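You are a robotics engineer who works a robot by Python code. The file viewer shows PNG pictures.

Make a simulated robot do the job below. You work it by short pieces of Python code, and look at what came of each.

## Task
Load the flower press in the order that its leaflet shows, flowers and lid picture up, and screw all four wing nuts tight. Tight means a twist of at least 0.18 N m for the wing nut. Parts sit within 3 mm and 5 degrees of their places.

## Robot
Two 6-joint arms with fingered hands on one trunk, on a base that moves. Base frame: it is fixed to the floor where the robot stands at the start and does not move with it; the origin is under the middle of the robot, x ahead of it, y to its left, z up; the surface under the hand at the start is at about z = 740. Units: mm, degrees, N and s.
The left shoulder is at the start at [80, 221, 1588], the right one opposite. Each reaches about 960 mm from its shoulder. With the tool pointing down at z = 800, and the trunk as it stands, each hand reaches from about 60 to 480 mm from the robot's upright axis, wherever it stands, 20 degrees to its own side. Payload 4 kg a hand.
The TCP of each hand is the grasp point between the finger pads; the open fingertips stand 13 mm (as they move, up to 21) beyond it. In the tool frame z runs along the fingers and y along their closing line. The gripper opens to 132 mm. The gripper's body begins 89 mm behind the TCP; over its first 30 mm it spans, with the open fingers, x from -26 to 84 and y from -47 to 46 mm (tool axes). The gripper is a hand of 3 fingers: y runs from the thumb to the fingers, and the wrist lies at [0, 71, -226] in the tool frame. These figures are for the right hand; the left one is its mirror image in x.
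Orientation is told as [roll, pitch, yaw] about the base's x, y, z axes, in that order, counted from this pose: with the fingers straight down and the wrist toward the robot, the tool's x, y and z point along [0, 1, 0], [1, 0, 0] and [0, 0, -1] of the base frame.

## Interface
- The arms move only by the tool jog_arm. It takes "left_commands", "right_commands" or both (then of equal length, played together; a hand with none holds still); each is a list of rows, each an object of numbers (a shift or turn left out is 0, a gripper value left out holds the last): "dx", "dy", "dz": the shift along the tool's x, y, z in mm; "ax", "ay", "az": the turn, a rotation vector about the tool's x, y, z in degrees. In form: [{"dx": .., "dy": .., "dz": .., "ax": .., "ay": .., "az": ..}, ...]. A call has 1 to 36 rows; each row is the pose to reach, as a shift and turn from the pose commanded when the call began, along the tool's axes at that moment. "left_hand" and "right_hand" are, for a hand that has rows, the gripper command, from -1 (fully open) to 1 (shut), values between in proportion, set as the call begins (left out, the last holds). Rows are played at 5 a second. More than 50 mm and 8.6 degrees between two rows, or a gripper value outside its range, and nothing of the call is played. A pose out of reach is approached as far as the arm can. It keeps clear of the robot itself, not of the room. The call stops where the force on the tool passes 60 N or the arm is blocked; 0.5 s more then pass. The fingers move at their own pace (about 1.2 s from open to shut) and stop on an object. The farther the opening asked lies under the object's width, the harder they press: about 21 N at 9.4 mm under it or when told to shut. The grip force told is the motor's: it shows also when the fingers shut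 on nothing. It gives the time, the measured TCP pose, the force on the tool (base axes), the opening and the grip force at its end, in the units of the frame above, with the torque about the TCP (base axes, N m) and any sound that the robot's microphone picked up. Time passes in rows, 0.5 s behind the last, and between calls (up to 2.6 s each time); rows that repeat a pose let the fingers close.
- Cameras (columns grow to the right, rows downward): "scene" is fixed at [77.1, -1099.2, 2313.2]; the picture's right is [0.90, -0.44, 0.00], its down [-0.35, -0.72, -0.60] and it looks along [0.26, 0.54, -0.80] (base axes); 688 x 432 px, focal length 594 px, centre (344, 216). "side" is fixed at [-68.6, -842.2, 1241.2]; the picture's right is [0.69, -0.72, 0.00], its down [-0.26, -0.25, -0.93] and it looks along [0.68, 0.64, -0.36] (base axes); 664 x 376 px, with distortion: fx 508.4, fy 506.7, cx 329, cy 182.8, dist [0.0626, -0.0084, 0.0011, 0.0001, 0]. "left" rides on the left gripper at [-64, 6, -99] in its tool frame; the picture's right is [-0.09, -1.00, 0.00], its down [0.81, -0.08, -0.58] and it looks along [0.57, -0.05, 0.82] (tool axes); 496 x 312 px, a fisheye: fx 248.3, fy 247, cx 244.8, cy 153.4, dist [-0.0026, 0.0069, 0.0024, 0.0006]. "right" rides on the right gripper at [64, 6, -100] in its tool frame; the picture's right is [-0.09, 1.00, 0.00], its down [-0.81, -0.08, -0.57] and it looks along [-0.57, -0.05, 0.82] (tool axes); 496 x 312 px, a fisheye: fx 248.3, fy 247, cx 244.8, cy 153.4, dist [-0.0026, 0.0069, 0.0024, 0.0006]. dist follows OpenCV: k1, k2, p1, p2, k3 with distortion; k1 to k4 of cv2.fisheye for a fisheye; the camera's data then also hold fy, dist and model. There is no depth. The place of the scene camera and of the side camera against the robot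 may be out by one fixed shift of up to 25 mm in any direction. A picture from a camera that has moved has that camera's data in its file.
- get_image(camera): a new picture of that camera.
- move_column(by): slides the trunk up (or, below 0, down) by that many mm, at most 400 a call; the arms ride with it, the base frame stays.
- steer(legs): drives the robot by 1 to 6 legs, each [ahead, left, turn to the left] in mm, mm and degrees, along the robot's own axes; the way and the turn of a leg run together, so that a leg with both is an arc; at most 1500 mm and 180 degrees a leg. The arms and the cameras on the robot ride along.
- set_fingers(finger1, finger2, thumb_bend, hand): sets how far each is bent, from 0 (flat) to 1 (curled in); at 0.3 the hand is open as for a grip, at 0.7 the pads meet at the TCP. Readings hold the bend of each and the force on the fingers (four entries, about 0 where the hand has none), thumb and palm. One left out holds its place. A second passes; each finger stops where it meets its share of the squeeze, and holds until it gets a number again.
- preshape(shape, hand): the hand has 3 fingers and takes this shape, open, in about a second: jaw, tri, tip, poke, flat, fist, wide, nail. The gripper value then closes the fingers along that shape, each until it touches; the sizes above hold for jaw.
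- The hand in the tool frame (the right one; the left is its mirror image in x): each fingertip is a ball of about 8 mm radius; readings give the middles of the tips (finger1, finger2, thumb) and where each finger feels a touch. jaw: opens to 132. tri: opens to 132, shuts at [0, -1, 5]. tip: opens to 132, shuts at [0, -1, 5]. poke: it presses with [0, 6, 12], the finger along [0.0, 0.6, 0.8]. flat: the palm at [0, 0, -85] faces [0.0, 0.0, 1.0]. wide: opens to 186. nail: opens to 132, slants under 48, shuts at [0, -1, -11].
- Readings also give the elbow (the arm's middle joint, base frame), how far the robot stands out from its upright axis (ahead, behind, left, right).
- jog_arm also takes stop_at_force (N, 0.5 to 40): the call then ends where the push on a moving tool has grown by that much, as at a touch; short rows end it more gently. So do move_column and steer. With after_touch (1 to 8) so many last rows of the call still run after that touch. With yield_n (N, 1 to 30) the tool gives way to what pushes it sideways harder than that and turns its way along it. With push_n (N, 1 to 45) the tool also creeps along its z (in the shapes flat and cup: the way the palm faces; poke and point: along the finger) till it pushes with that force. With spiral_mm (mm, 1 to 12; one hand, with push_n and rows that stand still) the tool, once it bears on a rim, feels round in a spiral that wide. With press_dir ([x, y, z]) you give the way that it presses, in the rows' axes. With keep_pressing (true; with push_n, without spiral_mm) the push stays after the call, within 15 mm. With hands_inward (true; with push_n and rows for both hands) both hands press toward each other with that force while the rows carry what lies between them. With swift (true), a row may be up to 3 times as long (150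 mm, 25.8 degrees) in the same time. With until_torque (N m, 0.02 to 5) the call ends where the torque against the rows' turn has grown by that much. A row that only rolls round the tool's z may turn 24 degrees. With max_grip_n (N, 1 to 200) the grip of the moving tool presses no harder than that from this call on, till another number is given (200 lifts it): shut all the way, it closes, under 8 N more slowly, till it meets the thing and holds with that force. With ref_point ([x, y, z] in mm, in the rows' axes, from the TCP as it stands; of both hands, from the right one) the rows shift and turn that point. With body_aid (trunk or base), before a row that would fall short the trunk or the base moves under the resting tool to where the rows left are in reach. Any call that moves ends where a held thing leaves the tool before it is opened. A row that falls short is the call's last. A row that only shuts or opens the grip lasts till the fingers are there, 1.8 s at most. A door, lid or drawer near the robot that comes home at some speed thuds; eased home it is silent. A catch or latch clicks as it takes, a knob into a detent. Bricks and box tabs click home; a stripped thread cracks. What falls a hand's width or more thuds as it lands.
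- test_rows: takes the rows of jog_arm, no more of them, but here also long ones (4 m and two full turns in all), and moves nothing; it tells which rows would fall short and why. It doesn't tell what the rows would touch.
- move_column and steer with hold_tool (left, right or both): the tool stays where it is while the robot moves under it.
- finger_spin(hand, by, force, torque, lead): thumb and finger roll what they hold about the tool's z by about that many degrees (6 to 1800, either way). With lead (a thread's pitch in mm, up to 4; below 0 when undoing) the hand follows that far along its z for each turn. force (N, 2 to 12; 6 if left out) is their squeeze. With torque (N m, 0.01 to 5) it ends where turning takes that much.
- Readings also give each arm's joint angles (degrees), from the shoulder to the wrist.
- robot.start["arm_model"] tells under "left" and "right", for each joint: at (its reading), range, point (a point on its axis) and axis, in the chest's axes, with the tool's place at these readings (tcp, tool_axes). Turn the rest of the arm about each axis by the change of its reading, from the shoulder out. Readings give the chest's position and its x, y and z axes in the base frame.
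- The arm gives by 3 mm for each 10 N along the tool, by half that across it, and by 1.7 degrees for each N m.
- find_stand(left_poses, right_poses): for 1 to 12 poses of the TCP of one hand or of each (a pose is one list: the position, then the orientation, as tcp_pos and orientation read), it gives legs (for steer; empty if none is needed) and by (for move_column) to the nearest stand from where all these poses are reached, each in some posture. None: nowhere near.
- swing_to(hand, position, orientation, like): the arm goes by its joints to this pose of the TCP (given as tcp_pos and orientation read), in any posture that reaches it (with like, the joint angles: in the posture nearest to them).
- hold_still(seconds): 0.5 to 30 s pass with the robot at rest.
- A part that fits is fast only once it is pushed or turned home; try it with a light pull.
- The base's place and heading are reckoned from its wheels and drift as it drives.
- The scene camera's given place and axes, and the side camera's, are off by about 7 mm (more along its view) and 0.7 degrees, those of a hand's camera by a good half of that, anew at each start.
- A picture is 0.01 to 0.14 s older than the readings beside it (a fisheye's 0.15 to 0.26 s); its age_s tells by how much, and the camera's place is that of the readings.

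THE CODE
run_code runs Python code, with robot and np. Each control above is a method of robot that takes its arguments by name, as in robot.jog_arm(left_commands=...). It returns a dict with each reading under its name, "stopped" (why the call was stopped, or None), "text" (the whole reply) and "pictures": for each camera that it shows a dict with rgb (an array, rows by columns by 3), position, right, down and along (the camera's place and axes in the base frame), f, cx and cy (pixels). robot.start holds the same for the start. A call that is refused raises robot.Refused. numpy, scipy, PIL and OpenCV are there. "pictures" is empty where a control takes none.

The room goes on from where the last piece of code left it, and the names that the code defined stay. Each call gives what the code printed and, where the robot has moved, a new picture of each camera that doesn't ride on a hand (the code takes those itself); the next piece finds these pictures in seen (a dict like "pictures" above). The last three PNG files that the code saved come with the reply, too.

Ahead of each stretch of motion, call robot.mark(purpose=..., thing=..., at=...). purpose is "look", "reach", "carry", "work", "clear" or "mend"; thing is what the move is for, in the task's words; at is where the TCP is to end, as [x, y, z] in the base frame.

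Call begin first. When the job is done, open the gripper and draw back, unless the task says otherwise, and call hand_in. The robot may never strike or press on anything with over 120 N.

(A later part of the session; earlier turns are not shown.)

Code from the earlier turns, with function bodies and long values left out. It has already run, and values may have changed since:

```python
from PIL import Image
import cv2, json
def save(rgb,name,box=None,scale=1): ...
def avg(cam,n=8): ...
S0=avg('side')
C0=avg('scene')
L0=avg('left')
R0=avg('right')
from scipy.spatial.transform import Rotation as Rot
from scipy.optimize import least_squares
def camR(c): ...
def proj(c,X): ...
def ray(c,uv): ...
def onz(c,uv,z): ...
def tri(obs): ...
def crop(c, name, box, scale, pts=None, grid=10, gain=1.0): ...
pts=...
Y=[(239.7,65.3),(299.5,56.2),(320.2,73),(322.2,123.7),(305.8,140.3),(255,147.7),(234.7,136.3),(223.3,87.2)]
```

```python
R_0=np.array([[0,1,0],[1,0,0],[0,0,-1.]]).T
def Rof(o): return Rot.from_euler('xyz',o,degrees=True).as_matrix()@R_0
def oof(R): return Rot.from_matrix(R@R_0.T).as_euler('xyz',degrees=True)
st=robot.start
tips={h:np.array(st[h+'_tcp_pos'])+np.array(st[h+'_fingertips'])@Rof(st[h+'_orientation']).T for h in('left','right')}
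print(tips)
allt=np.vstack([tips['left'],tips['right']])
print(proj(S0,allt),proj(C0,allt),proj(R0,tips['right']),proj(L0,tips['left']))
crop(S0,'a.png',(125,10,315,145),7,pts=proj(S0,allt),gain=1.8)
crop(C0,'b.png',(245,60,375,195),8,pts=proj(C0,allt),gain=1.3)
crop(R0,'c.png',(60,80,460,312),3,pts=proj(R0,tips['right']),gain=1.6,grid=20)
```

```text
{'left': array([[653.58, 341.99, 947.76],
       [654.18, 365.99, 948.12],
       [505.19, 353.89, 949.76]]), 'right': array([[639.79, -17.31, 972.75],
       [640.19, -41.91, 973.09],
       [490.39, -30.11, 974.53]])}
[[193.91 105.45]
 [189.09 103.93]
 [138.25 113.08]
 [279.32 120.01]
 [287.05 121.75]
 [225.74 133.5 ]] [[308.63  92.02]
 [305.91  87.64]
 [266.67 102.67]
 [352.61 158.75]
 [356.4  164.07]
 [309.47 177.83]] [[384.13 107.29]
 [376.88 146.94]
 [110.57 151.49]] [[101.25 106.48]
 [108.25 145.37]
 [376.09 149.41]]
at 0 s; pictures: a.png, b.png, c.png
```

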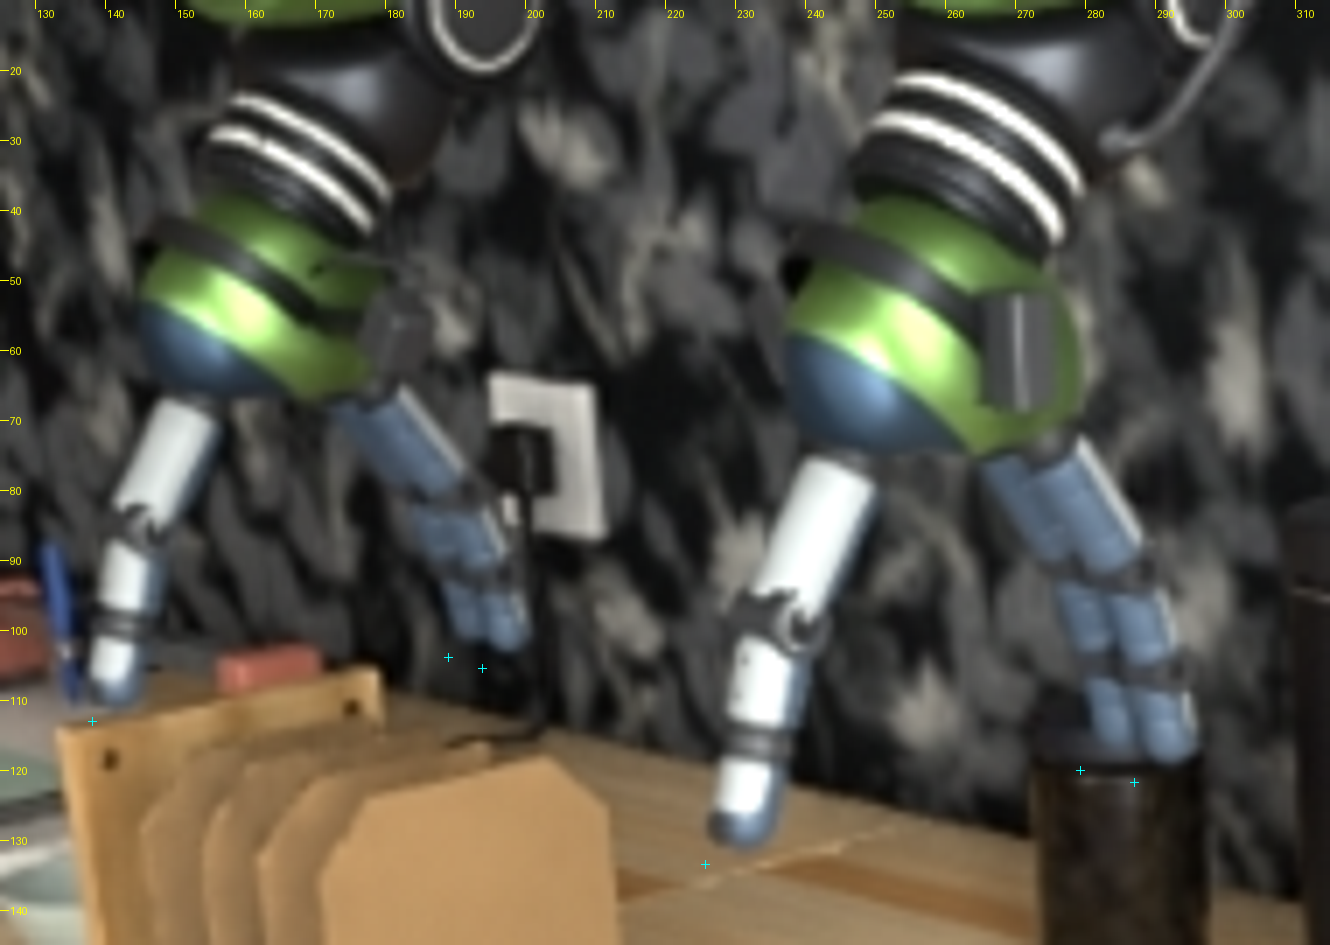

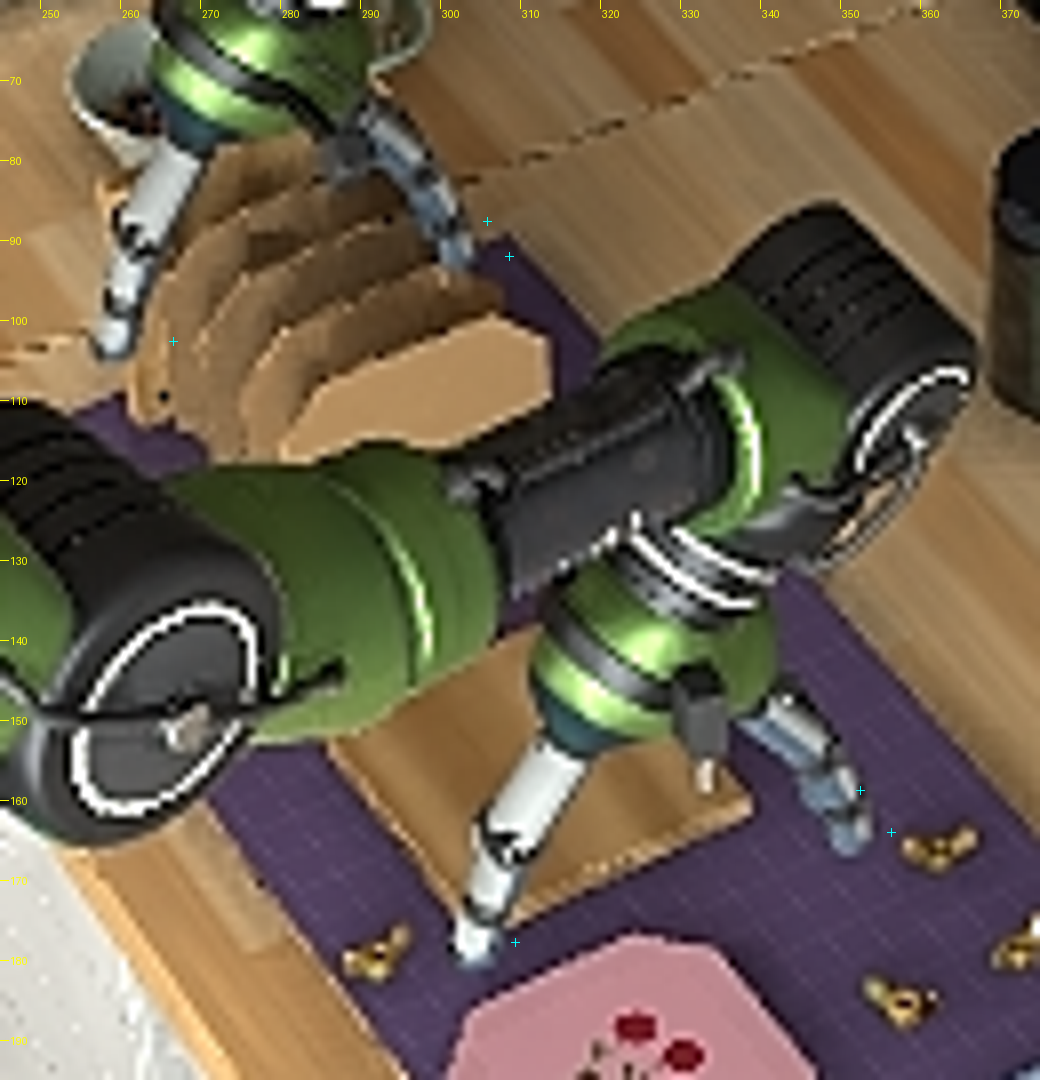

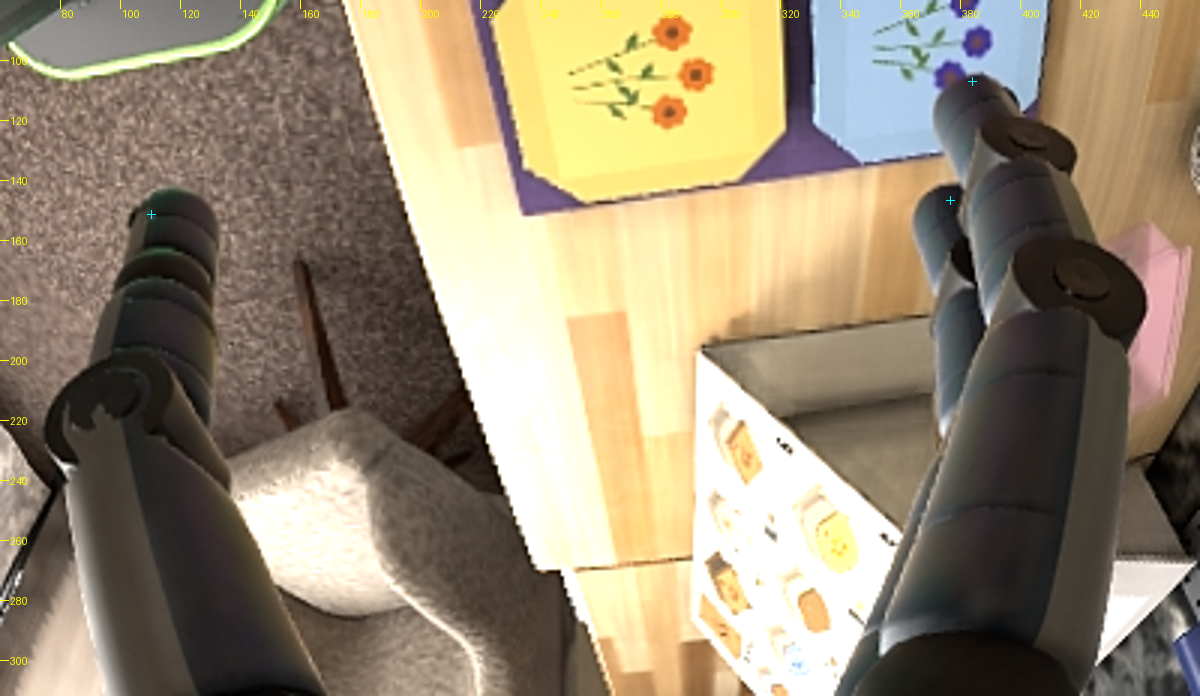

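```python
cams={'S':S0,'C':C0,'L':L0,'R':R0}
obs={
'yf1':dict(R=(284,90.8),S=(298.75,215.1),C=(348.7,219.7)),
'yf2':dict(R=(292,105),S=(309.4,216.4),C=(354.7,223.2)),
'yf3':dict(R=(283.2,117.5),S=(311.1,221),C=(353.8,229.2)),
'bf1':dict(R=(381.5,80.2),S=(340,194.6),C=(386.5,201)),
'bf2':dict(R=(385.8,93.8),S=(350,195.75),C=(392.8,203.8)),
'pf3':dict(R=(267.8,10.3),S=(260.9,203.4),C=(329.3,197.3)),
'pf1':dict(S=(250.5,198.4),C=(324.3,188.5)),
'pf2':dict(S=(260.1,199.5),C=(330.3,192)),
'mat--':dict(R=(234.2,151.8),S=(305.4,247.9),C=(341.3,254.7)),
'mat-+':dict(L=(299.6,170),S=(109.7,171.9)),
'mat+-':dict(S=(387.4,201),C=(418.3,215.3)),
'c1t-':dict(L=(220.4,90.8),S=(177.7,124.2),C=(285,107.5)),
'c1t+':dict(L=(119.2,94.8),S=(203.2,118),C=(306.9,99.1)),
'c1u+':dict(L=(107,85.6),S=(211.8,125.1),C=(313.9,102.5)),
'c1l+':dict(L=(139.2,62.2),S=(214.3,151.3)),
'c1u-':dict(L=(256,79.6),S=(171.1,135.1)),
'c1l-':dict(L=(252.8,58),S=(173.8,163.4)),
'lh-':dict(L=(242.8,221.2),S=(140.75,118.4)),
'lh+':dict(L=(143.8,217),S=(175.2,111.1)),
'lt-':dict(L=(256,231.6),S=(134.6,114.5)),
'lt+':dict(L=(130,225.6),S=(179.3,105.5)),
'lhl-':dict(S=(146.25,157),C=(265.4,109.5)),
'rack+':dict(L=(161.4,42.8),S=(212.9,164.3)),
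'b-+':dict(L=(274.2,7.6),S=(181.7,181.4)),
'b++':dict(L=(154.2,12.2),S=(224,166.8)),
'b+-':dict(S=(259,177.3),C=(339,159.6)),
'n1':dict(R=(351.3,6.5),C=(358,185.2),S=(294.7,190.5)),
'n2':dict(R=(390.7,6.7),C=(372.5,178),S=(310.7,183.5)),
}
known=[(tips['left'][2],dict(S=(141.5,108),C=(259,102.5))),(tips['left'][0],dict(S=(196.5,99.7),C=(302,91))),(tips['left'][1],dict(S=(191.5,98.5))),
(tips['right'][2],dict(S=(231,126.8),C=(304.3,178.5),R=(117,155))),(tips['right'][1],dict(S=(292,115),C=(351,164.3),R=(375,153))),(tips['right'][0],dict(S=(284,113.5),R=(384,116)))]
def adj(c,p):  # p: shift in camera axes (3), rotvec deg in camera axes (3)
    M=camR(c); M2=Rot.from_rotvec(np.radians(p[3:6])).as_matrix().T@M
    d=dict(c); d['position']=np.array(c['position'])+M.T@p[:3]; d['right'],d['down'],d['along']=M2; return d
names=list(obs); X0=np.array([tri([(cams[k],uv) for k,uv in obs[n].items()])[0] for n in names])
def unpack(x):
    cc={}
    for i,k in enumerate('SCLR'):
        cc[k]=adj(cams[k],x[3+6*i:9+6*i])
        if k in 'SC': cc[k]['position']=cc[k]['position']+x[:3]
    return cc,x[27:].reshape(-1,3)
def res(x):
    cc,X=unpack(x); r=[x[:3]/14]
    for i,k in enumerate('SCLR'):
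        p=x[3+6*i:9+6*i]; r+= [p[:3]/(np.array([4,4,7]) if k in 'SC' else 2.5), p[3:]/(0.45 if k in 'SC' else 0.25)]
    for n,Xi in zip(names,X):
        for k,uv in obs[n].items(): r.append((proj(cc[k],Xi)[0]-uv)/0.5)
    for Xi,o in known:
        for k,uv in o.items(): r.append((proj(cc[k],Xi)[0]-uv)/(0.8 if k in 'SC' else 3))
    return np.concatenate(r)
sol=least_squares(res,np.r_[np.zeros(27),X0.ravel()],loss='soft_l1')
cc,X=unpack(sol.x); print(sol.x[:3]); print(sol.x[3:27].reshape(4,6)); print(np.sqrt(np.mean(res(sol.x)**2)))
for n,Xi in zip(names,X): print(n,Xi,[np.round(proj(cc[k],Xi)[0]-uv,1) for k,uv in obs[n].items()])
for Xi,o in known: print([np.round(proj(cc[k],Xi)[0]-uv,1) for k,uv in o.items()])
PT=dict(zip(names,X))
```

```text
[-1.25 12.14 -8.37]
[[-0.11 -0.05 -1.77 -0.44 -0.09  0.28]
 [-0.14 -0.36  4.85 -0.06  0.71  0.47]
 [-0.51  0.75 -4.84  0.09 -0.24 -0.01]
 [-1.34 -2.84 -2.92  0.12 -0.07 -0.08]]
0.4769460629515409
yf1 [613.36 -84.05 760.77] [array([-0.1, -0. ]), array([ 0.1, -0. ]), array([ 0. , -0.1])]
yf2 [ 624.19 -106.11  761.18] [array([-0.1, -0.1]), array([ 0. , -0.1]), array([0.2, 0.1])]
yf3 [ 611.12 -125.17  760.93] [array([-0.2, -0.1]), array([ 0.2, -0.1]), array([ 0.2, -0.1])]
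bf1 [760.75 -71.5  760.6 ] [array([-0.1,  0. ]), array([0.1, 0. ]), array([ 0.1, -0.3])]
bf2 [772.07 -93.17 760.79] [array([ 0. , -0.1]), array([-0. , -0.1]), array([0. , 0.3])]
pf3 [597.94  26.48 760.82] [array([-0.1, -0.1]), array([ 0.2, -0.1]), array([-0. ,  0.1])]
pf1 [600.04  68.35 760.4 ] [array([-0., -0.]), array([0., 0.])]
pf2 [610.99  45.91 760.63] [array([0.1, 0. ]), array([-0.1, -0. ])]
mat-- [ 533.52 -186.81  749.8 ] [array([0.3, 0.1]), array([-0.2,  0. ]), array([-0.3,  0.1])]
mat-+ [474.05 530.88 746.  ] [array([-0.1, -0.1]), array([-0.3, -0.2])]
mat+- [ 828.   -163.1   749.54] [array([0.1, 0. ]), array([-0.2, -0.1])]
c1t- [597.   352.71 890.26] [array([0.2, 0.1]), array([ 0.5, -0. ]), array([1.5, 0.1])]
c1t+ [676.57 358.58 891.17] [array([-0.,  0.]), array([-0.,  0.]), array([-0.1,  0.1])]
c1u+ [702.56 360.46 865.12] [array([-0.1, -0.1]), array([-0.1,  0.3]), array([-0.3, -0.3])]
c1l+ [701.03 359.23 789.45] [array([-0.1, -0.1]), array([-0.3,  0.1])]
c1u- [571.09 349.41 866.76] [array([-0., -0.]), array([-0.1, -0. ])]
c1l- [571.34 349.48 788.71] [array([0.2, 0.1]), array([0.9, 0. ])]
lh- [568.67 498.   885.96] [array([-0., -0.]), array([-0.1, -0.1])]
lh+ [681.62 509.14 884.96] [array([0.1, 0.1]), array([0.3, 0. ])]
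lt- [554.47 499.18 898.58] [array([0.1, 0.1]), array([0.2, 0.2])]
lt+ [694.92 510.14 899.34] [array([-0.1, -0.1]), array([-0.5, -0. ])]
lhl- [566.56 495.41 774.61] [array([-0.2, -0. ]), array([0.3, 0. ])]
rack+ [682.67 341.98 759.46] [array([0., 0.]), array([ 0.1, -0. ])]
b-+ [552.04 291.33 758.32] [array([-0.1, -0.1]), array([-0.3,  0. ])]
b++ [692.07 303.1  758.86] [array([-0., -0.]), array([-0.,  0.])]
b+- [702.08 162.09 761.18] [array([0.1, 0. ]), array([-0.1, -0. ])]
n1 [707.76  32.02 758.04] [array([0.2, 0.1]), array([-0.2,  0. ]), array([-0.1,  0.1])]
n2 [767.87  37.37 758.  ] [array([0.1, 0. ]), array([0.1, 0. ]), array([-0.2,  0.1])]
[array([-0.1, -0.5]), array([0.6, 0.1])]
[array([ 0.6, -0. ]), array([-0.1,  0.6])]
[array([ 0.7, -0.3])]
[array([-0.6,  0.2]), array([-0.6, -0.1]), array([-1.7,  1.8])]
[array([-0.2,  0.1]), array([ 0. , -0.2]), array([ 1.7, -0.3])]
[array([-0.1, -0.1]), array([ 0. , -1.7])]
at 0 s; pictures: none, as the robot has not moved
```

```python
Sc,Cc,Lc,Rc=[cc[k] for k in 'SCLR']
Yp=onz(Rc,Y,760.8); print(Yp, Yp.mean(0), [np.linalg.norm((Yp[i]+Yp[i+1])/2-(Yp[i+4]+Yp[(i+5)%8])/2) for i in range(4)])
print('base',onz(Sc,[(181.7,181.4),(217.5,193.75),(259,177.3),(224,166.8)],759.5))
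bb=onz(Sc,[(189.1,180.4),(217.4,190.3),(251.3,177.3),(223,168.5)],759.5); print('bolts',bb)
for b,uv in zip(bb,[(187.4,163.9),(216.3,172.3),(250.8,161.4),(222.1,153.3)]):
    zs=np.arange(770,830,0.2); pp=proj(Sc,np.c_[np.tile(b[:2],(len(zs),1)),zs]); i=np.argmin(np.linalg.norm(pp-uv,axis=1)); print(zs[i])
print('cards top', onz(Lc,[(220.4,90.8),(119.2,94.8),(220.6,94.3),(120,98.4),(222.5,136.5),(129,137),(223,140),(130,140.2),(224,176),(139,174.7),(226,206),(149,203.5)],890.5))
print('lid top', onz(Lc,[(256,231.6),(130,225.6),(255,237),(133,232)],899))
print('nuts',onz(Cc,[(362.3,166.3),(292,180)],757))
def rect(c,z,x0,x1,y0,y1,s=3):
    xs=np.arange(x1,x0,-1/s); ys=np.arange(y1,y0,-1/s)
    XX,YY=np.meshgrid(xs,ys,indexing='ij'); uv=proj(c,np.c_[XX.ravel(),YY.ravel(),np.full(XX.size,z)])-0.5
    return cv2.remap(np.asarray(c['rgb'],np.float32),uv[:,0].reshape(XX.shape).astype(np.float32),uv[:,1].reshape(XX.shape).astype(np.float32),cv2.INTER_CUBIC)
def rectsave(c,name,z,x0,x1,y0,y1,s=3,gain=1.,step=20,pts=None):
    from PIL import ImageDraw
    im=Image.fromarray(np.clip(rect(c,z,x0,x1,y0,y1,s)*gain,0,255).astype(np.uint8)); d=ImageDraw.Draw(im)
    for x in range(int(np.ceil(x0/step)*step),int(x1),step):
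        d.line([(0,(x1-x)*s),(8,(x1-x)*s)],fill=(255,255,0)); d.text((10,(x1-x)*s-5),str(x),fill=(255,255,0))
    for y in range(int(np.ceil(y0/step)*step),int(y1),step):
        d.line([((y1-y)*s,0),((y1-y)*s,8)],fill=(255,255,0)); d.text(((y1-y)*s+2,8),str(y),fill=(255,255,0))
    if pts is not None:
        for p in pts:
            u=(y1-p[1])*s; v=(x1-p[0])*s
            d.line([(u-5,v),(u+5,v)],fill=(0,255,255)); d.line([(u,v-5),(u,v+5)],fill=(0,255,255))
    im.save(name)
rectsave(Cc,'a.png',760.8,440,900,-220,340,s=2,gain=1.2)
rectsave(Rc,'b.png',760.8,480,860,-220,80,s=3,gain=1.2)
rectsave(Sc,'c.png',749,400,1100,-300,900,s=1,gain=1.6,step=50)
```

```text
[[ 556.86  -43.26  760.8 ]
 [ 635.45  -35.95  760.8 ]
 [ 664.01  -60.37  760.8 ]
 [ 670.8  -139.85  760.8 ]
 [ 646.39 -167.48  760.8 ]
 [ 567.17 -174.29  760.8 ]
 [ 538.35 -150.94  760.8 ]
 [ 531.74  -71.81  760.8 ]] [ 601.35 -105.49  760.8 ] [np.float64(131.7065871915519), np.float64(150.0083473911085), np.float64(132.8406386030703), np.float64(149.3461268150594)]
base [[551.11 287.91 759.5 ]
 [565.07 151.32 759.5 ]
 [704.76 165.87 759.5 ]
 [691.15 301.59 759.5 ]]
bolts [[567.88 280.31 759.5 ]
 [577.81 170.05 759.5 ]
 [691.02 180.69 759.5 ]
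 [681.   292.   759.5 ]]
804.6000000000079
806.6000000000083
803.6000000000076
803.4000000000076
cards top [[597.12 352.54 890.5 ]
 [676.89 358.86 890.5 ]
 [596.84 355.24 890.5 ]
 [676.62 361.94 890.5 ]
 [593.81 390.79 890.5 ]
 [673.98 397.5  890.5 ]
 [593.27 394.02 890.5 ]
 [673.58 400.69 890.5 ]
 [590.92 431.47 890.5 ]
 [671.54 439.01 890.5 ]
 [587.55 470.43 890.5 ]
 [667.9  477.98 890.5 ]]
lid top [[554.63 498.47 899.  ]
 [695.02 510.72 899.  ]
 [554.48 508.41 899.  ]
 [694.26 522.73 899.  ]]
nuts [[762.   100.94 757.  ]
 [519.54 154.02 757.  ]]
at 0 s; pictures: a.png, b.png, c.png
```

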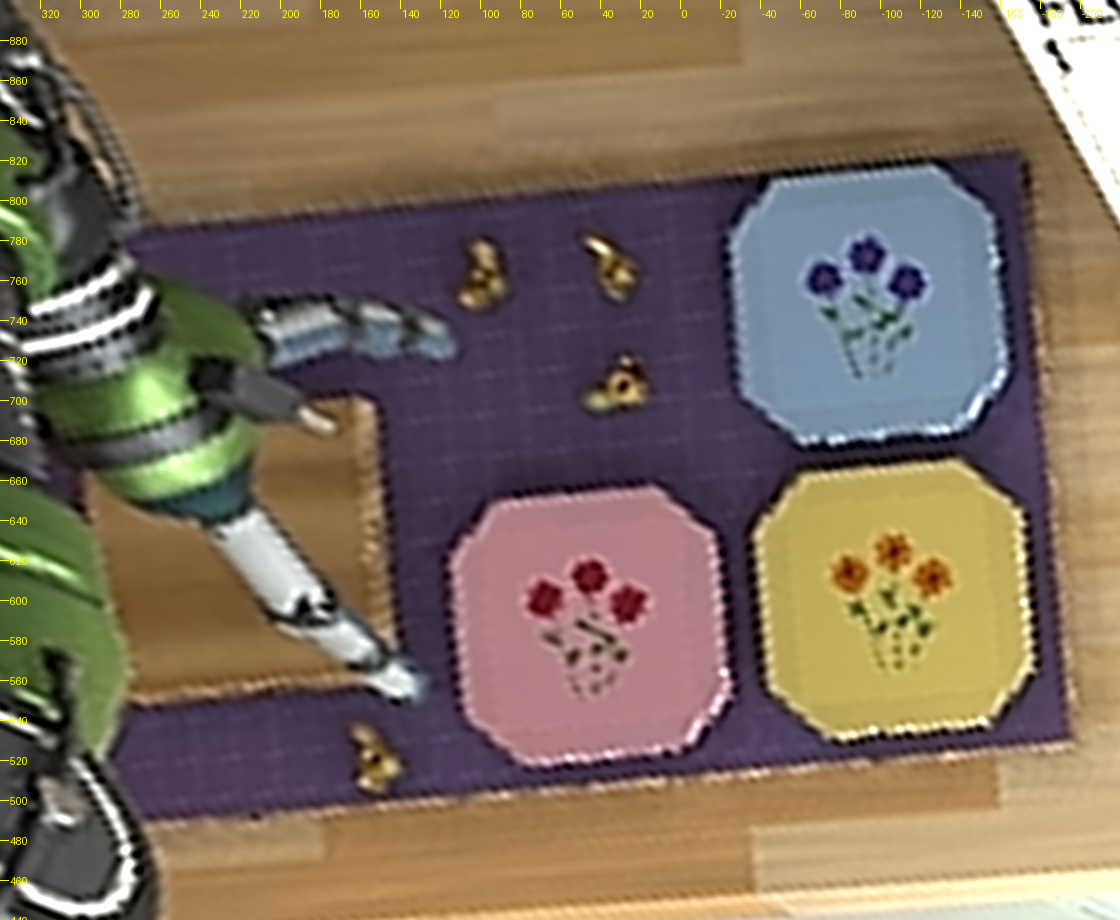

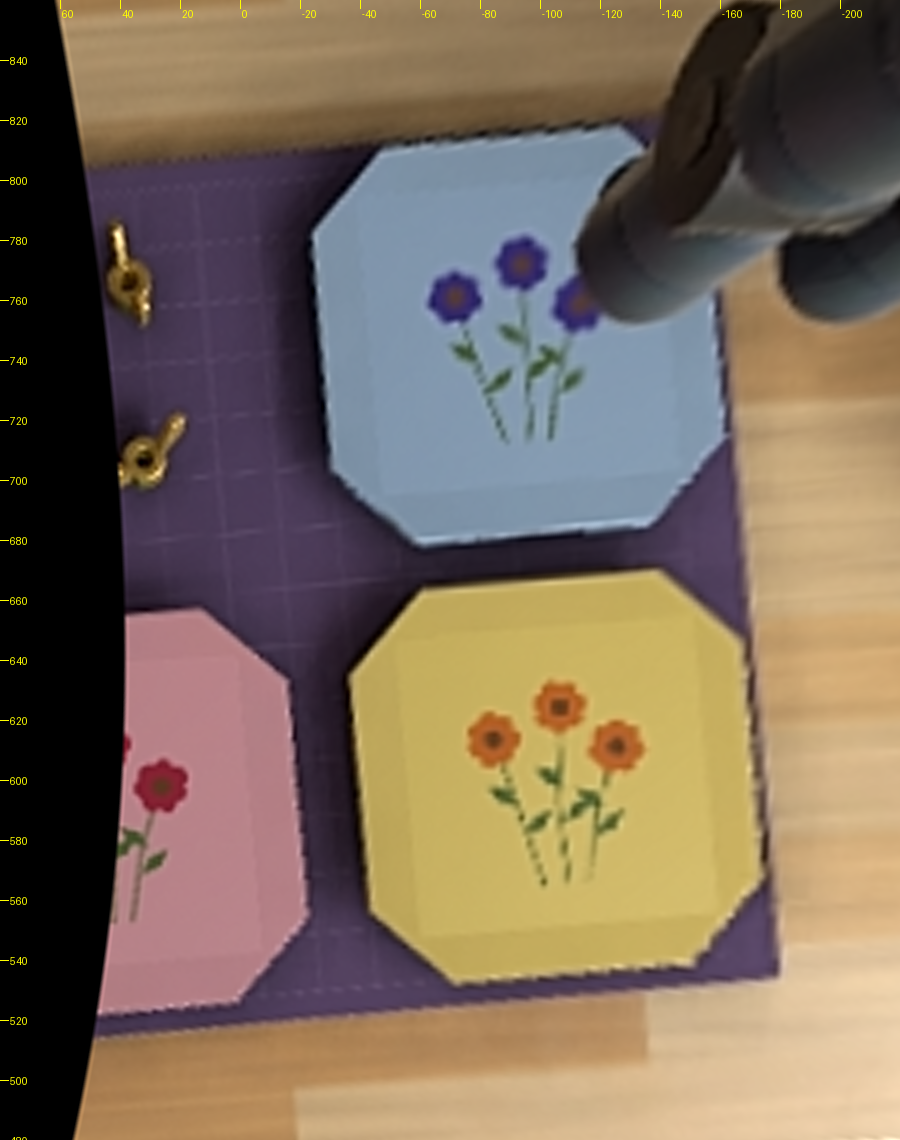

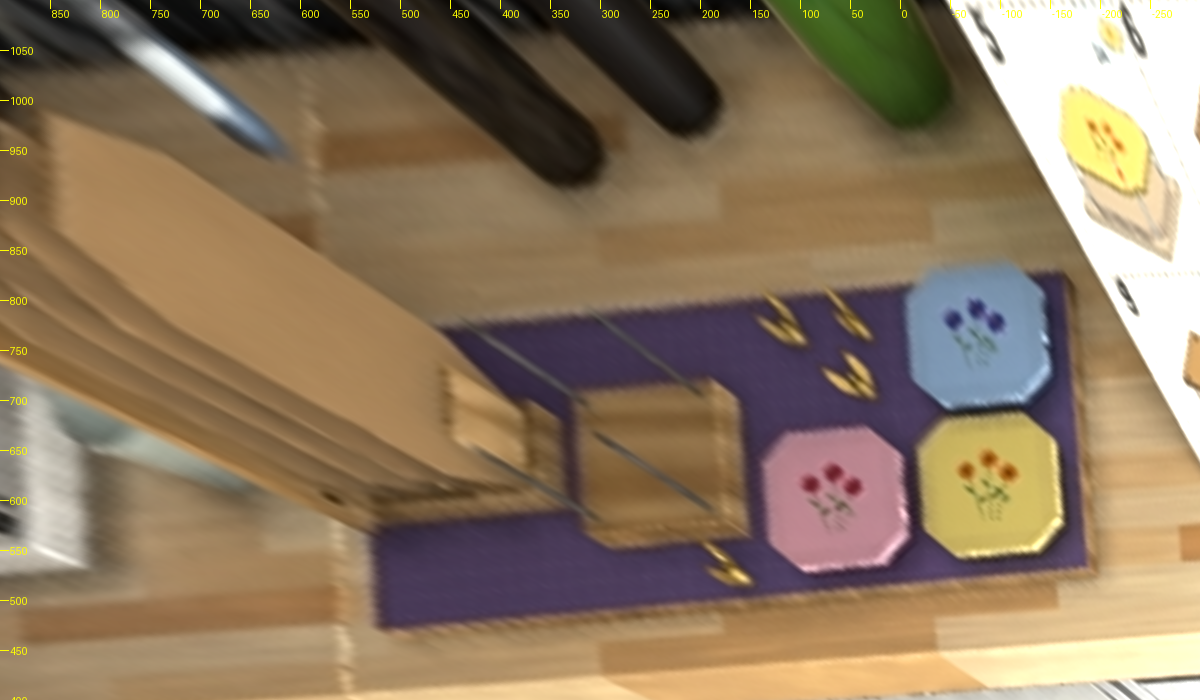

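```python
S0=avg('side',30); Sc['rgb']=S0['rgb']
crop(Sc,'a.png',(258,196,346,246),16,pts=proj(Sc,Yp),gain=1.7)
crop(Sc,'b.png',(510,150,600,255),12,gain=1.2,grid=0)
crop(Sc,'c.png',(210,182,298,226),16,gain=2.2)
```

```text
at 0 s; pictures: a.png, b.png, c.png
```

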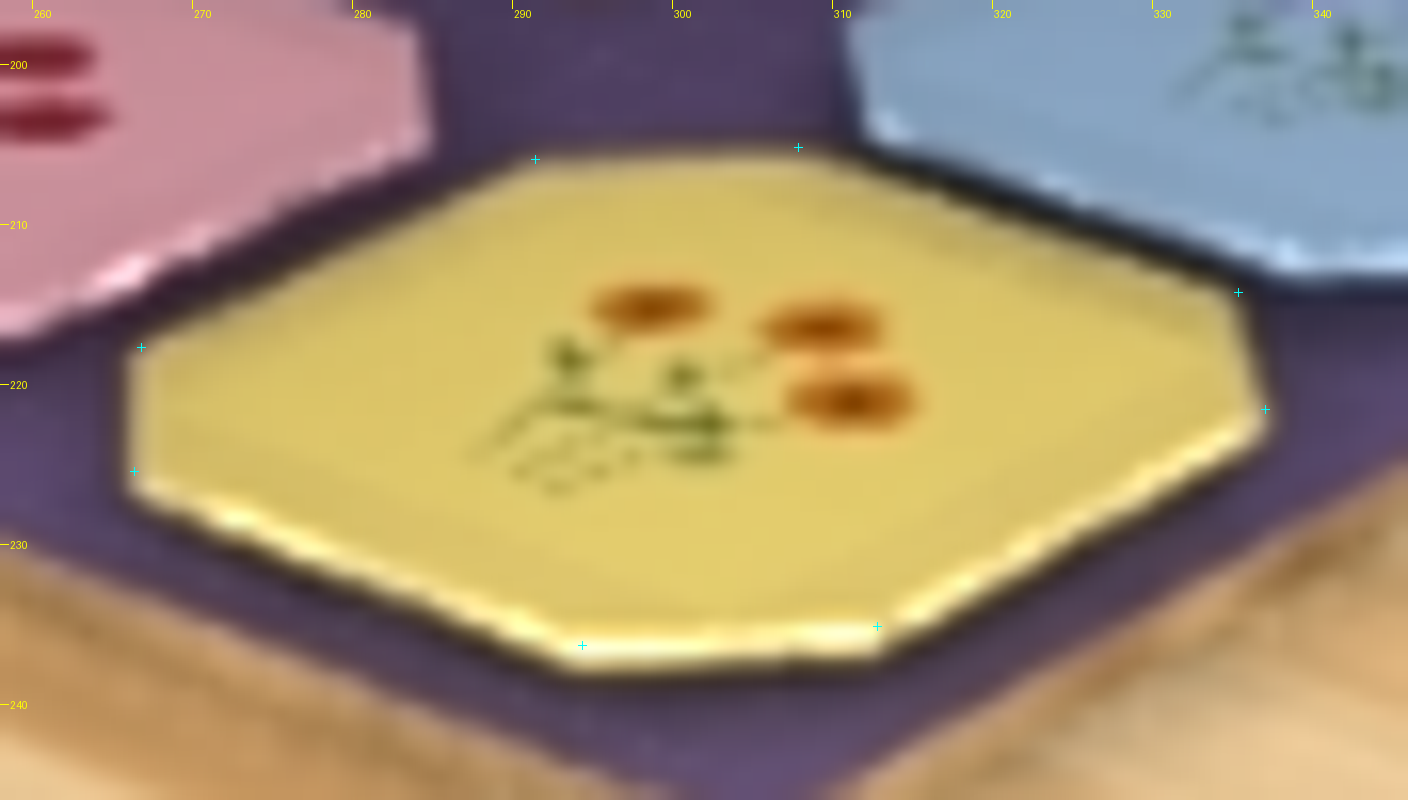

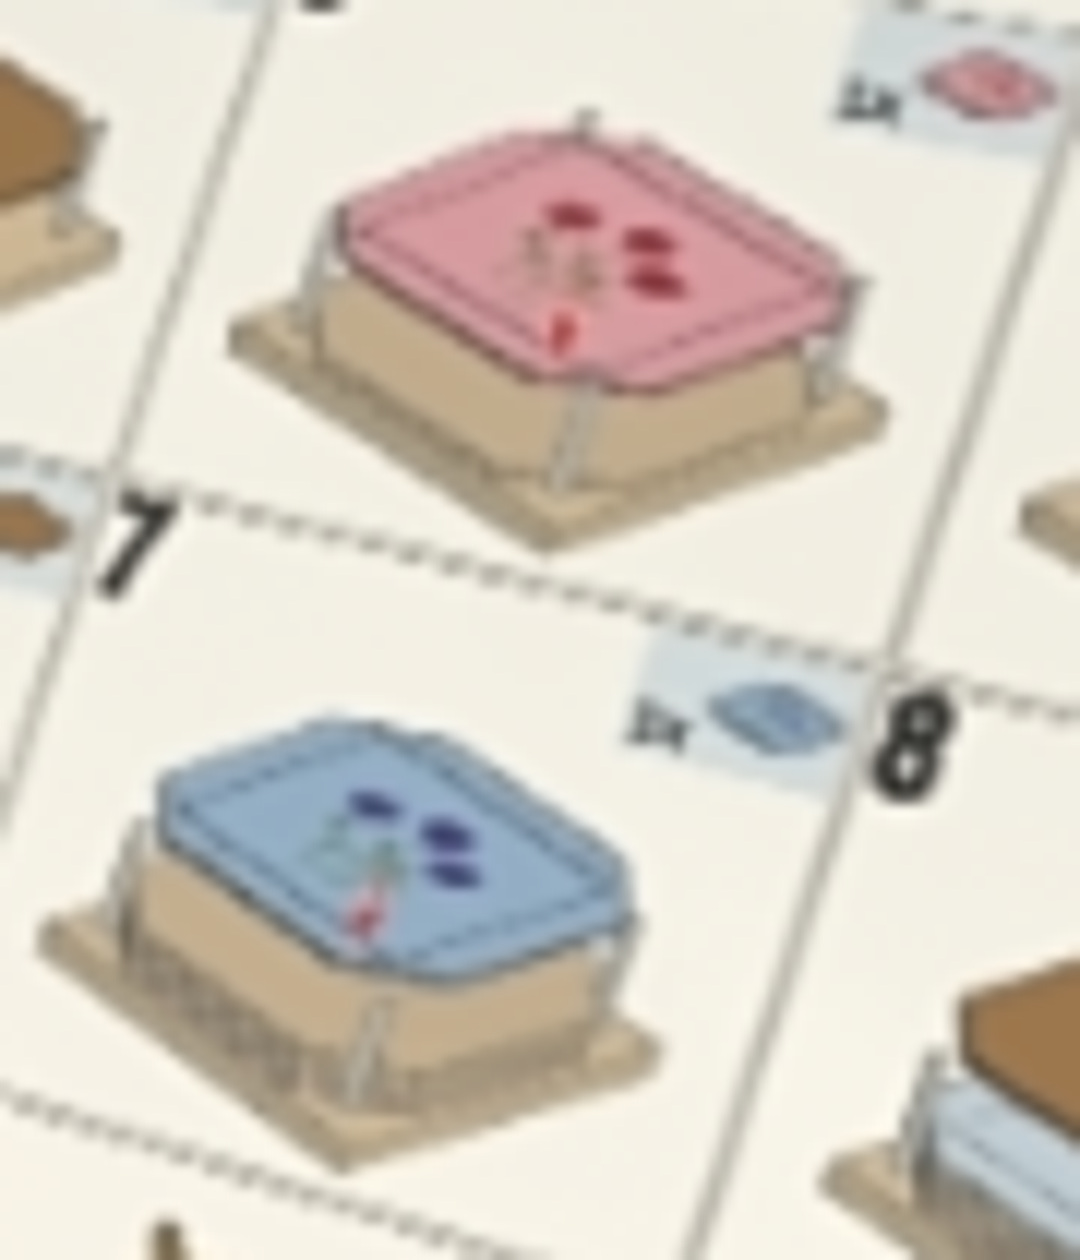

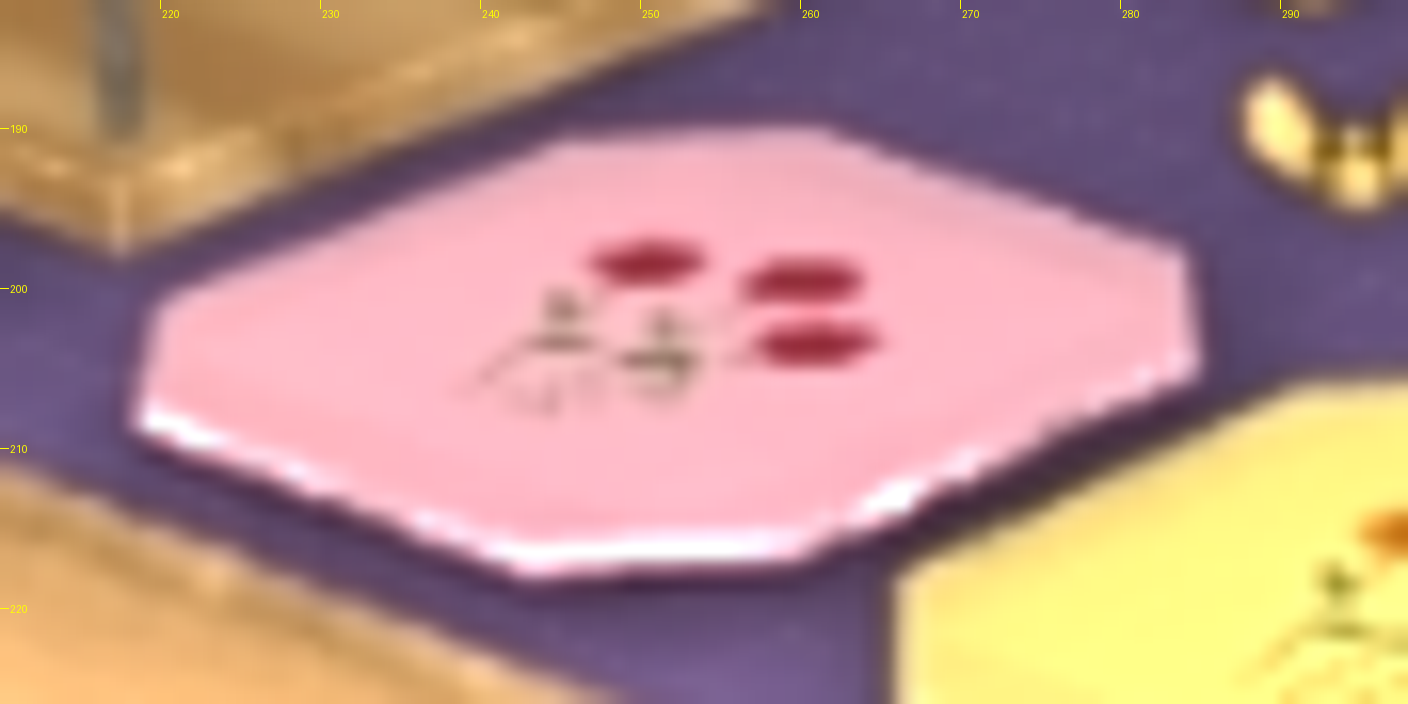

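```python
AM=robot.start['arm_model']
def fk(h,q,full=False):
    m=AM[h]; R=np.eye(3); t=np.zeros(3); ps=[]; ax=[]
    for i in range(7):
        p=np.array(m['point'][i]); a=np.array(m['axis'][i])
        ps.append(R@p+t); ax.append(R@a)
        if i==2: continue
        a=a/np.linalg.norm(a); Ri=Rot.from_rotvec(a*np.radians(q[i]-m['at'][i])).as_matrix()
        t=R@(p-Ri@p)+t; R=R@Ri
    T=np.array(m['tool_axes']).T; U,s,Vt=np.linalg.svd(T); T=U@Vt
    if full: return R@np.array(m['tcp'])+t,R@T,np.array(ps),np.array(ax)
    return R@np.array(m['tcp'])+t,R@T
IDX=[0,1,3,4,5,6]
def ik(h,p,R,chest,q0,head=0):
    Rz=Rot.from_euler('z',head,degrees=True).as_matrix()
    pl=Rz.T@(np.array(p,float)-chest); Rl=Rz.T@R; q=np.array(q0,float)
    rg=np.array(AM[h]['range'])
    for it in range(60):
        a,B,ps,ax=fk(h,q,True)
        e=np.r_[pl-a,200*Rot.from_matrix(Rl@B.T).as_rotvec()]
        if np.linalg.norm(e)<0.05: break
        J=np.array([np.r_[np.cross(ax[i],a-ps[i]),200*ax[i]] for i in IDX]).T
        dq=J.T@np.linalg.solve(J@J.T+25*np.eye(6),e); dq=np.degrees(dq); dq*=min(1,20/np.abs(dq).max())
        q[IDX]+=dq; q[1]=np.clip(q[1],*rg[1]); q[3]=np.clip(q[3],*rg[3])
    return q,np.linalg.norm(e)
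def margin(h,q):
    rg=np.array(AM[h]['range']); return min(min(q[i]-rg[i,0],rg[i,1]-q[i]) for i in IDX)
def ikall(h,p,R,chest,head=0):
    out=[]
    for s in ([0,50,0,60,0,-60,0],[0,50,0,60,0,60,0],[0,50,0,60,90,-60,90],[0,50,0,60,-90,-60,-90],[0,50,0,60,90,60,-90],[0,50,0,60,-90,60,90],[0,50,0,60,0,-40,170]):
        q,e=ik(h,p,R,chest,s,head)
        if e<1:
            for qq in (q,q+np.array([0,0,0,0,180,-2*q[5],180])):
                qq=(qq+180)%360-180
                if np.linalg.norm(fk(h,qq)[0]-fk(h,q)[0])<5 and not any(np.abs(qq-o).max()<3 for o in out): out.append(qq)
            if len(out)>=2: break
    return out
TH=5.0
RL=Rot.from_euler('z',TH,degrees=True).as_matrix()
def Rdown(yaw): return Rof([0,0,yaw])
def Rcard(tilt,th=TH):  # left hand, pointing along the rack (+y), pitched down by tilt
    return Rot.from_euler('z',th,degrees=True).as_matrix()@Rot.from_euler('x',90-tilt,degrees=True).as_matrix()@Rdown(180)
print(Rcard(10))
PC=np.array([629.4,230.8,759.5])
def show(chest,head=0):
    print('chest',chest)
    for h,n,p,R in [('left','card1',[636.8,355,843],Rcard(10)),('left','card4',[627,473,843],Rcard(10)),('left','press',PC+[0,15,8],Rdown(185)),('left','press hi',PC+[0,15,130],Rdown(185)),('left','press95',PC+[0,0,30],Rdown(95)),
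      ('right','pink5',[588,46,765],Rdown(5)),('right','press5',PC+[0,0,10],Rdown(5)),('right','press5hi',PC+[0,0,90],Rdown(5)),('right','pink185',[588,46,765],Rdown(185)),('right','press185',PC+[0,0,10],Rdown(185)),
      ('right','yel',[601,-105,765],Rdown(-85)),('right','blue',[747,-93,765],Rdown(-85)),('right','press-85',PC+[0,0,10],Rdown(-85))]:
        print(' ',h,n,[ (np.round(q[IDX]).astype(int).tolist(),round(margin(h,q))) for q in ikall(h,p,R,np.array(chest,float),head)])
show([5,0,1250]); show([90,150,1330])
print(onz(Cc,[(262,320),(268,345),(262,375),(240,400),(215,283),(175,296),(130,325),(135,400),(160,422)],230))
crop(C0,'a.png',(100,170,420,432),4,gain=1.3,grid=20)
```

```text
[[ 0.02 -1.   -0.09]
 [-0.17 -0.09  0.98]
 [-0.98  0.   -0.17]]
chest [5, 0, 1250]
  left card1 [([-10, 21, 69, -81, -65, -178], -6), ([-10, 21, 69, 99, 65, 2], 50)]
  left card4 [([3, 18, 74, -79, -52, 178], -6), ([3, 18, 74, 101, 52, -2], 63)]
  left press [([2, 17, 94, -2, -71, -177], -5), ([2, 17, 94, 178, 71, 3], -14)]
  left press hi [([2, 25, 105, -2, -90, -178], -6), ([2, 25, 105, 178, 90, 2], -14)]
  left press95 [([9, 29, 80, 42, -107, 100], 8), ([9, 29, 80, -138, 107, -80], 8)]
  right pink5 [([-25, 46, 45, 17, -129, 26], -14), ([-25, 46, 45, -163, 129, -154], -14)]
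  right press5 []
  right press5hi []
  right pink185 [([-31, 22, 87, -17, -73, -154], 18), ([-31, 22, 87, 163, 73, 26], 1)]
  right press185 [([-43, 51, 38, -28, -58, -134], 36), ([-43, 51, 38, 152, 58, 46], 12)]
  right yel [([-5, 25, 82, 41, -103, 101], 12), ([-5, 25, 82, -139, 103, -79], 12)]
  right blue []
  right press-85 [([-35, 63, 12, 40, -60, 104], 10), ([-35, 63, 12, -140, 60, -76], 10)]
chest [90, 150, 1330]
  left card1 [([-30, 19, 59, -83, -83, -163], 9), ([-30, 19, 59, 97, 83, 17], 32)]
  left card4 [([-17, 9, 73, -84, -71, -168], 4), ([-17, 9, 73, 96, 71, 12], 44)]
  left press [([-18, 5, 96, -16, -65, -155], 17), ([-18, 5, 96, 164, 65, 25], 0)]
  left press hi [([-18, 10, 111, -15, -84, -160], 12), ([-18, 10, 111, 165, 84, 20], -1)]
  left press95 [([-8, 13, 90, 39, -92, 109], 23), ([-8, 13, 90, -141, 92, -71], 23)]
  right pink5 [([-14, 20, 76, 8, -136, 13], -21), ([-14, 20, 76, -172, 136, -167], -21)]
  right press5 [([-30, 43, 38, 18, -117, 28], -2), ([-30, 43, 38, -162, 117, -152], -2)]
  right press5hi [([-30, 41, 56, 22, -132, 34], -17), ([-30, 41, 56, -158, 132, -146], -17)]
  right pink185 [([-18, -2, 104, -9, -63, -166], 6), ([-18, -2, 104, 171, 63, 14], -7)]
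  right press185 [([-37, 17, 81, -22, -64, -144], 28), ([-37, 17, 81, 158, 64, 36], 6)]
  right yel [([13, 11, 88, 40, -109, 82], 6), ([13, 11, 88, -140, 109, -98], 6)]
  right blue [([9, 37, 48, 39, -95, 76], 20), ([9, 37, 48, -141, 95, -104], 20)]
  right press-85 [([-26, 23, 73, 37, -81, 110], 34), ([-26, 23, 73, -143, 81, -70], 21)]
[[ 280.34  -14.88  230.  ]
 [ 260.99 -120.87  230.  ]
 [ 196.46 -219.07  230.  ]
 [  92.21 -269.11  230.  ]
 [ 174.78  222.31  230.  ]
 [  14.01  237.58  230.  ]
 [-177.22  193.7   230.  ]
 [-237.88 -101.27  230.  ]
 [-181.65 -216.22  230.  ]]
at 0 s; pictures: a.png
```

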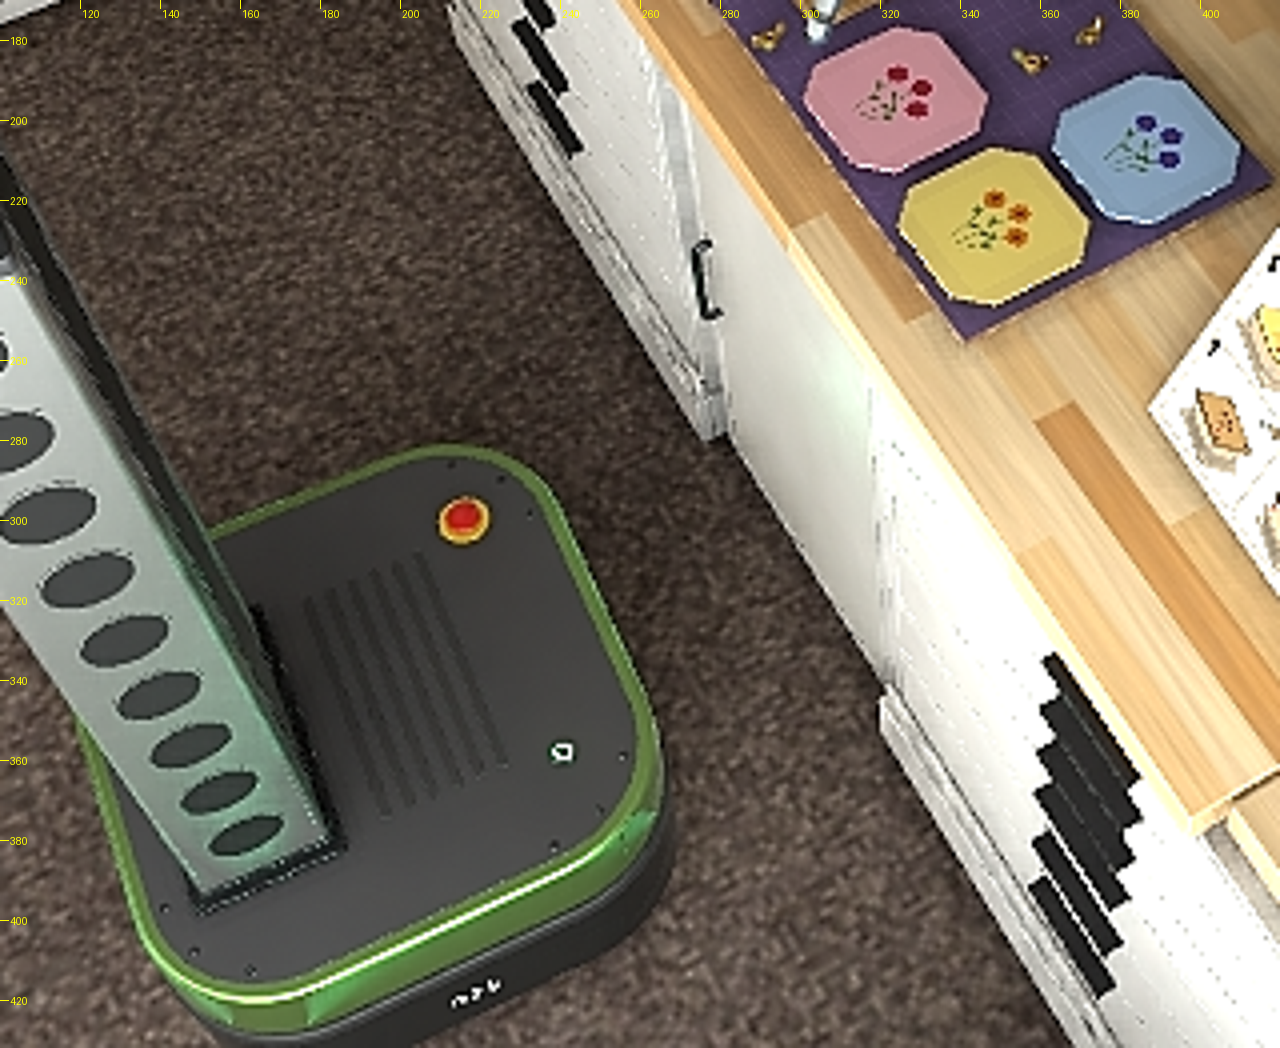

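```python
BOLT=np.array([PC+RL@np.array([sx*56,sy*56,0]) for sx,sy in[(-1,1),(-1,-1),(1,-1),(1,1)]])
def yawrange(h,p,chest,head):
    s=-90 if h=='right' else -90
    out=[]
    for sgn in (1,-1):
        seed=[0,30,0,70,40,-90,90] if h=='right' else [0,30,0,70,-40,-90,-90]
        q,e=ik(h,p,Rdown(s),chest,seed,head); y=s
        while e<1 and margin(h,q)>2 and abs(y-s)<300:
            y+=sgn*10; q,e=ik(h,p,Rdown(y),chest,q,head)
        out.append(y-sgn*10)
    return out[::-1]
def show(chest,head=0,nuts=True):
    print('chest',chest,head); chest=np.array(chest,float)
    for h,n,p,R in [('left','card1',[636.8,355,843],Rcard(10)),('left','card4',[627,473,843],Rcard(10)),('left','lidhi',[625,500,880],Rcard(10)),('left','press',PC+[0,15,8],Rdown(185)),('left','press hi',PC+[0,15,130],Rdown(185)),('left','pink',[588,46,765],Rdown(185)),
      ('right','yel',[601,-105,765],Rdown(-85)),('right','yelhi',[601,-105,860],Rdown(-85)),('right','blue',[747,-93,765],Rdown(-85)),('right','press-85',PC+[0,0,10],Rdown(-85))]:
        print(' ',h,n,[ (np.round(q[IDX]).astype(int).tolist(),round(margin(h,q))) for q in ikall(h,p,R,chest,head)][:1])
    if nuts:
        for h in ('right','left'): print(h,[yawrange(h,b+[0,0,55],chest,head) for b in BOLT])
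show([70,230,1380],0); show([70,230,1330],5); show([80,200,1420],5)
```

```text
chest [70, 230, 1380] 0
  left card1 []
  left card4 [([-25, 22, 46, -86, -78, -152], 20)]
  left lidhi [([-23, 16, 62, -85, -76, -163], 9)]
  left press [([-27, 13, 78, -24, -58, -141], 31)]
  left press hi [([-27, 15, 96, -20, -77, -149], 23)]
  left pink [([-48, 30, 52, -36, -61, -115], 50)]
  right yel [([22, 19, 70, 36, -106, 68], 9)]
  right yelhi [([22, 19, 86, 40, -118, 79], -3)]
  right blue []
  right press-85 [([-17, 21, 66, 40, -80, 98], 35)]
right [[-130, -40], [-150, -60], [-150, -10], [-140, -40]]
left [[-80, -100], [-80, -100], [-80, -100], [-180, -60]]
chest [70, 230, 1330] 5
  left card1 [([-41, 46, 12, -83, -86, -142], 10)]
  left card4 [([-30, 21, 56, -85, -78, -162], 10)]
  left lidhi [([-27, 17, 68, -83, -76, -171], 1)]
  left press [([-31, 16, 82, -22, -65, -145], 27)]
  left press hi [([-31, 20, 98, -20, -82, -152], 20)]
  left pink [([-52, 32, 58, -33, -66, -121], 49)]
  right yel [([28, 16, 82, 38, -114, 73], 1)]
  right yelhi [([28, 18, 95, 44, -126, 84], -11)]
  right blue [([22, 43, 38, 37, -97, 67], 18)]
  right press-85 [([-12, 17, 80, 39, -89, 104], 26)]
right [[-130, -50], [-150, -70], [-150, -60], [-140, -30]]
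left [[-80, -100], [-80, -100], [-80, -100], [-180, -80]]
chest [80, 200, 1420] 5
  left card1 []
  left card4 [([-27, 31, 21, -92, -75, -137], 19)]
  left lidhi [([-24, 19, 49, -88, -72, -153], 19)]
  left press [([-29, 14, 70, -24, -50, -142], 30)]
  left press hi [([-29, 13, 92, -19, -70, -150], 22)]
  left pink [([-50, 30, 45, -38, -53, -112], 43)]
  right yel [([25, 14, 70, 36, -101, 66], 14)]
  right yelhi [([25, 12, 88, 39, -114, 77], 1)]
  right blue []
  right press-85 [([-16, 19, 63, 40, -74, 97], 41)]
right [[-130, -20], [-140, -40], [-150, -10], [-140, -50]]
left [[-190, -80], [-200, -80], [-80, -100], [-180, -60]]
at 0 s; pictures: none, as the robot has not moved
```

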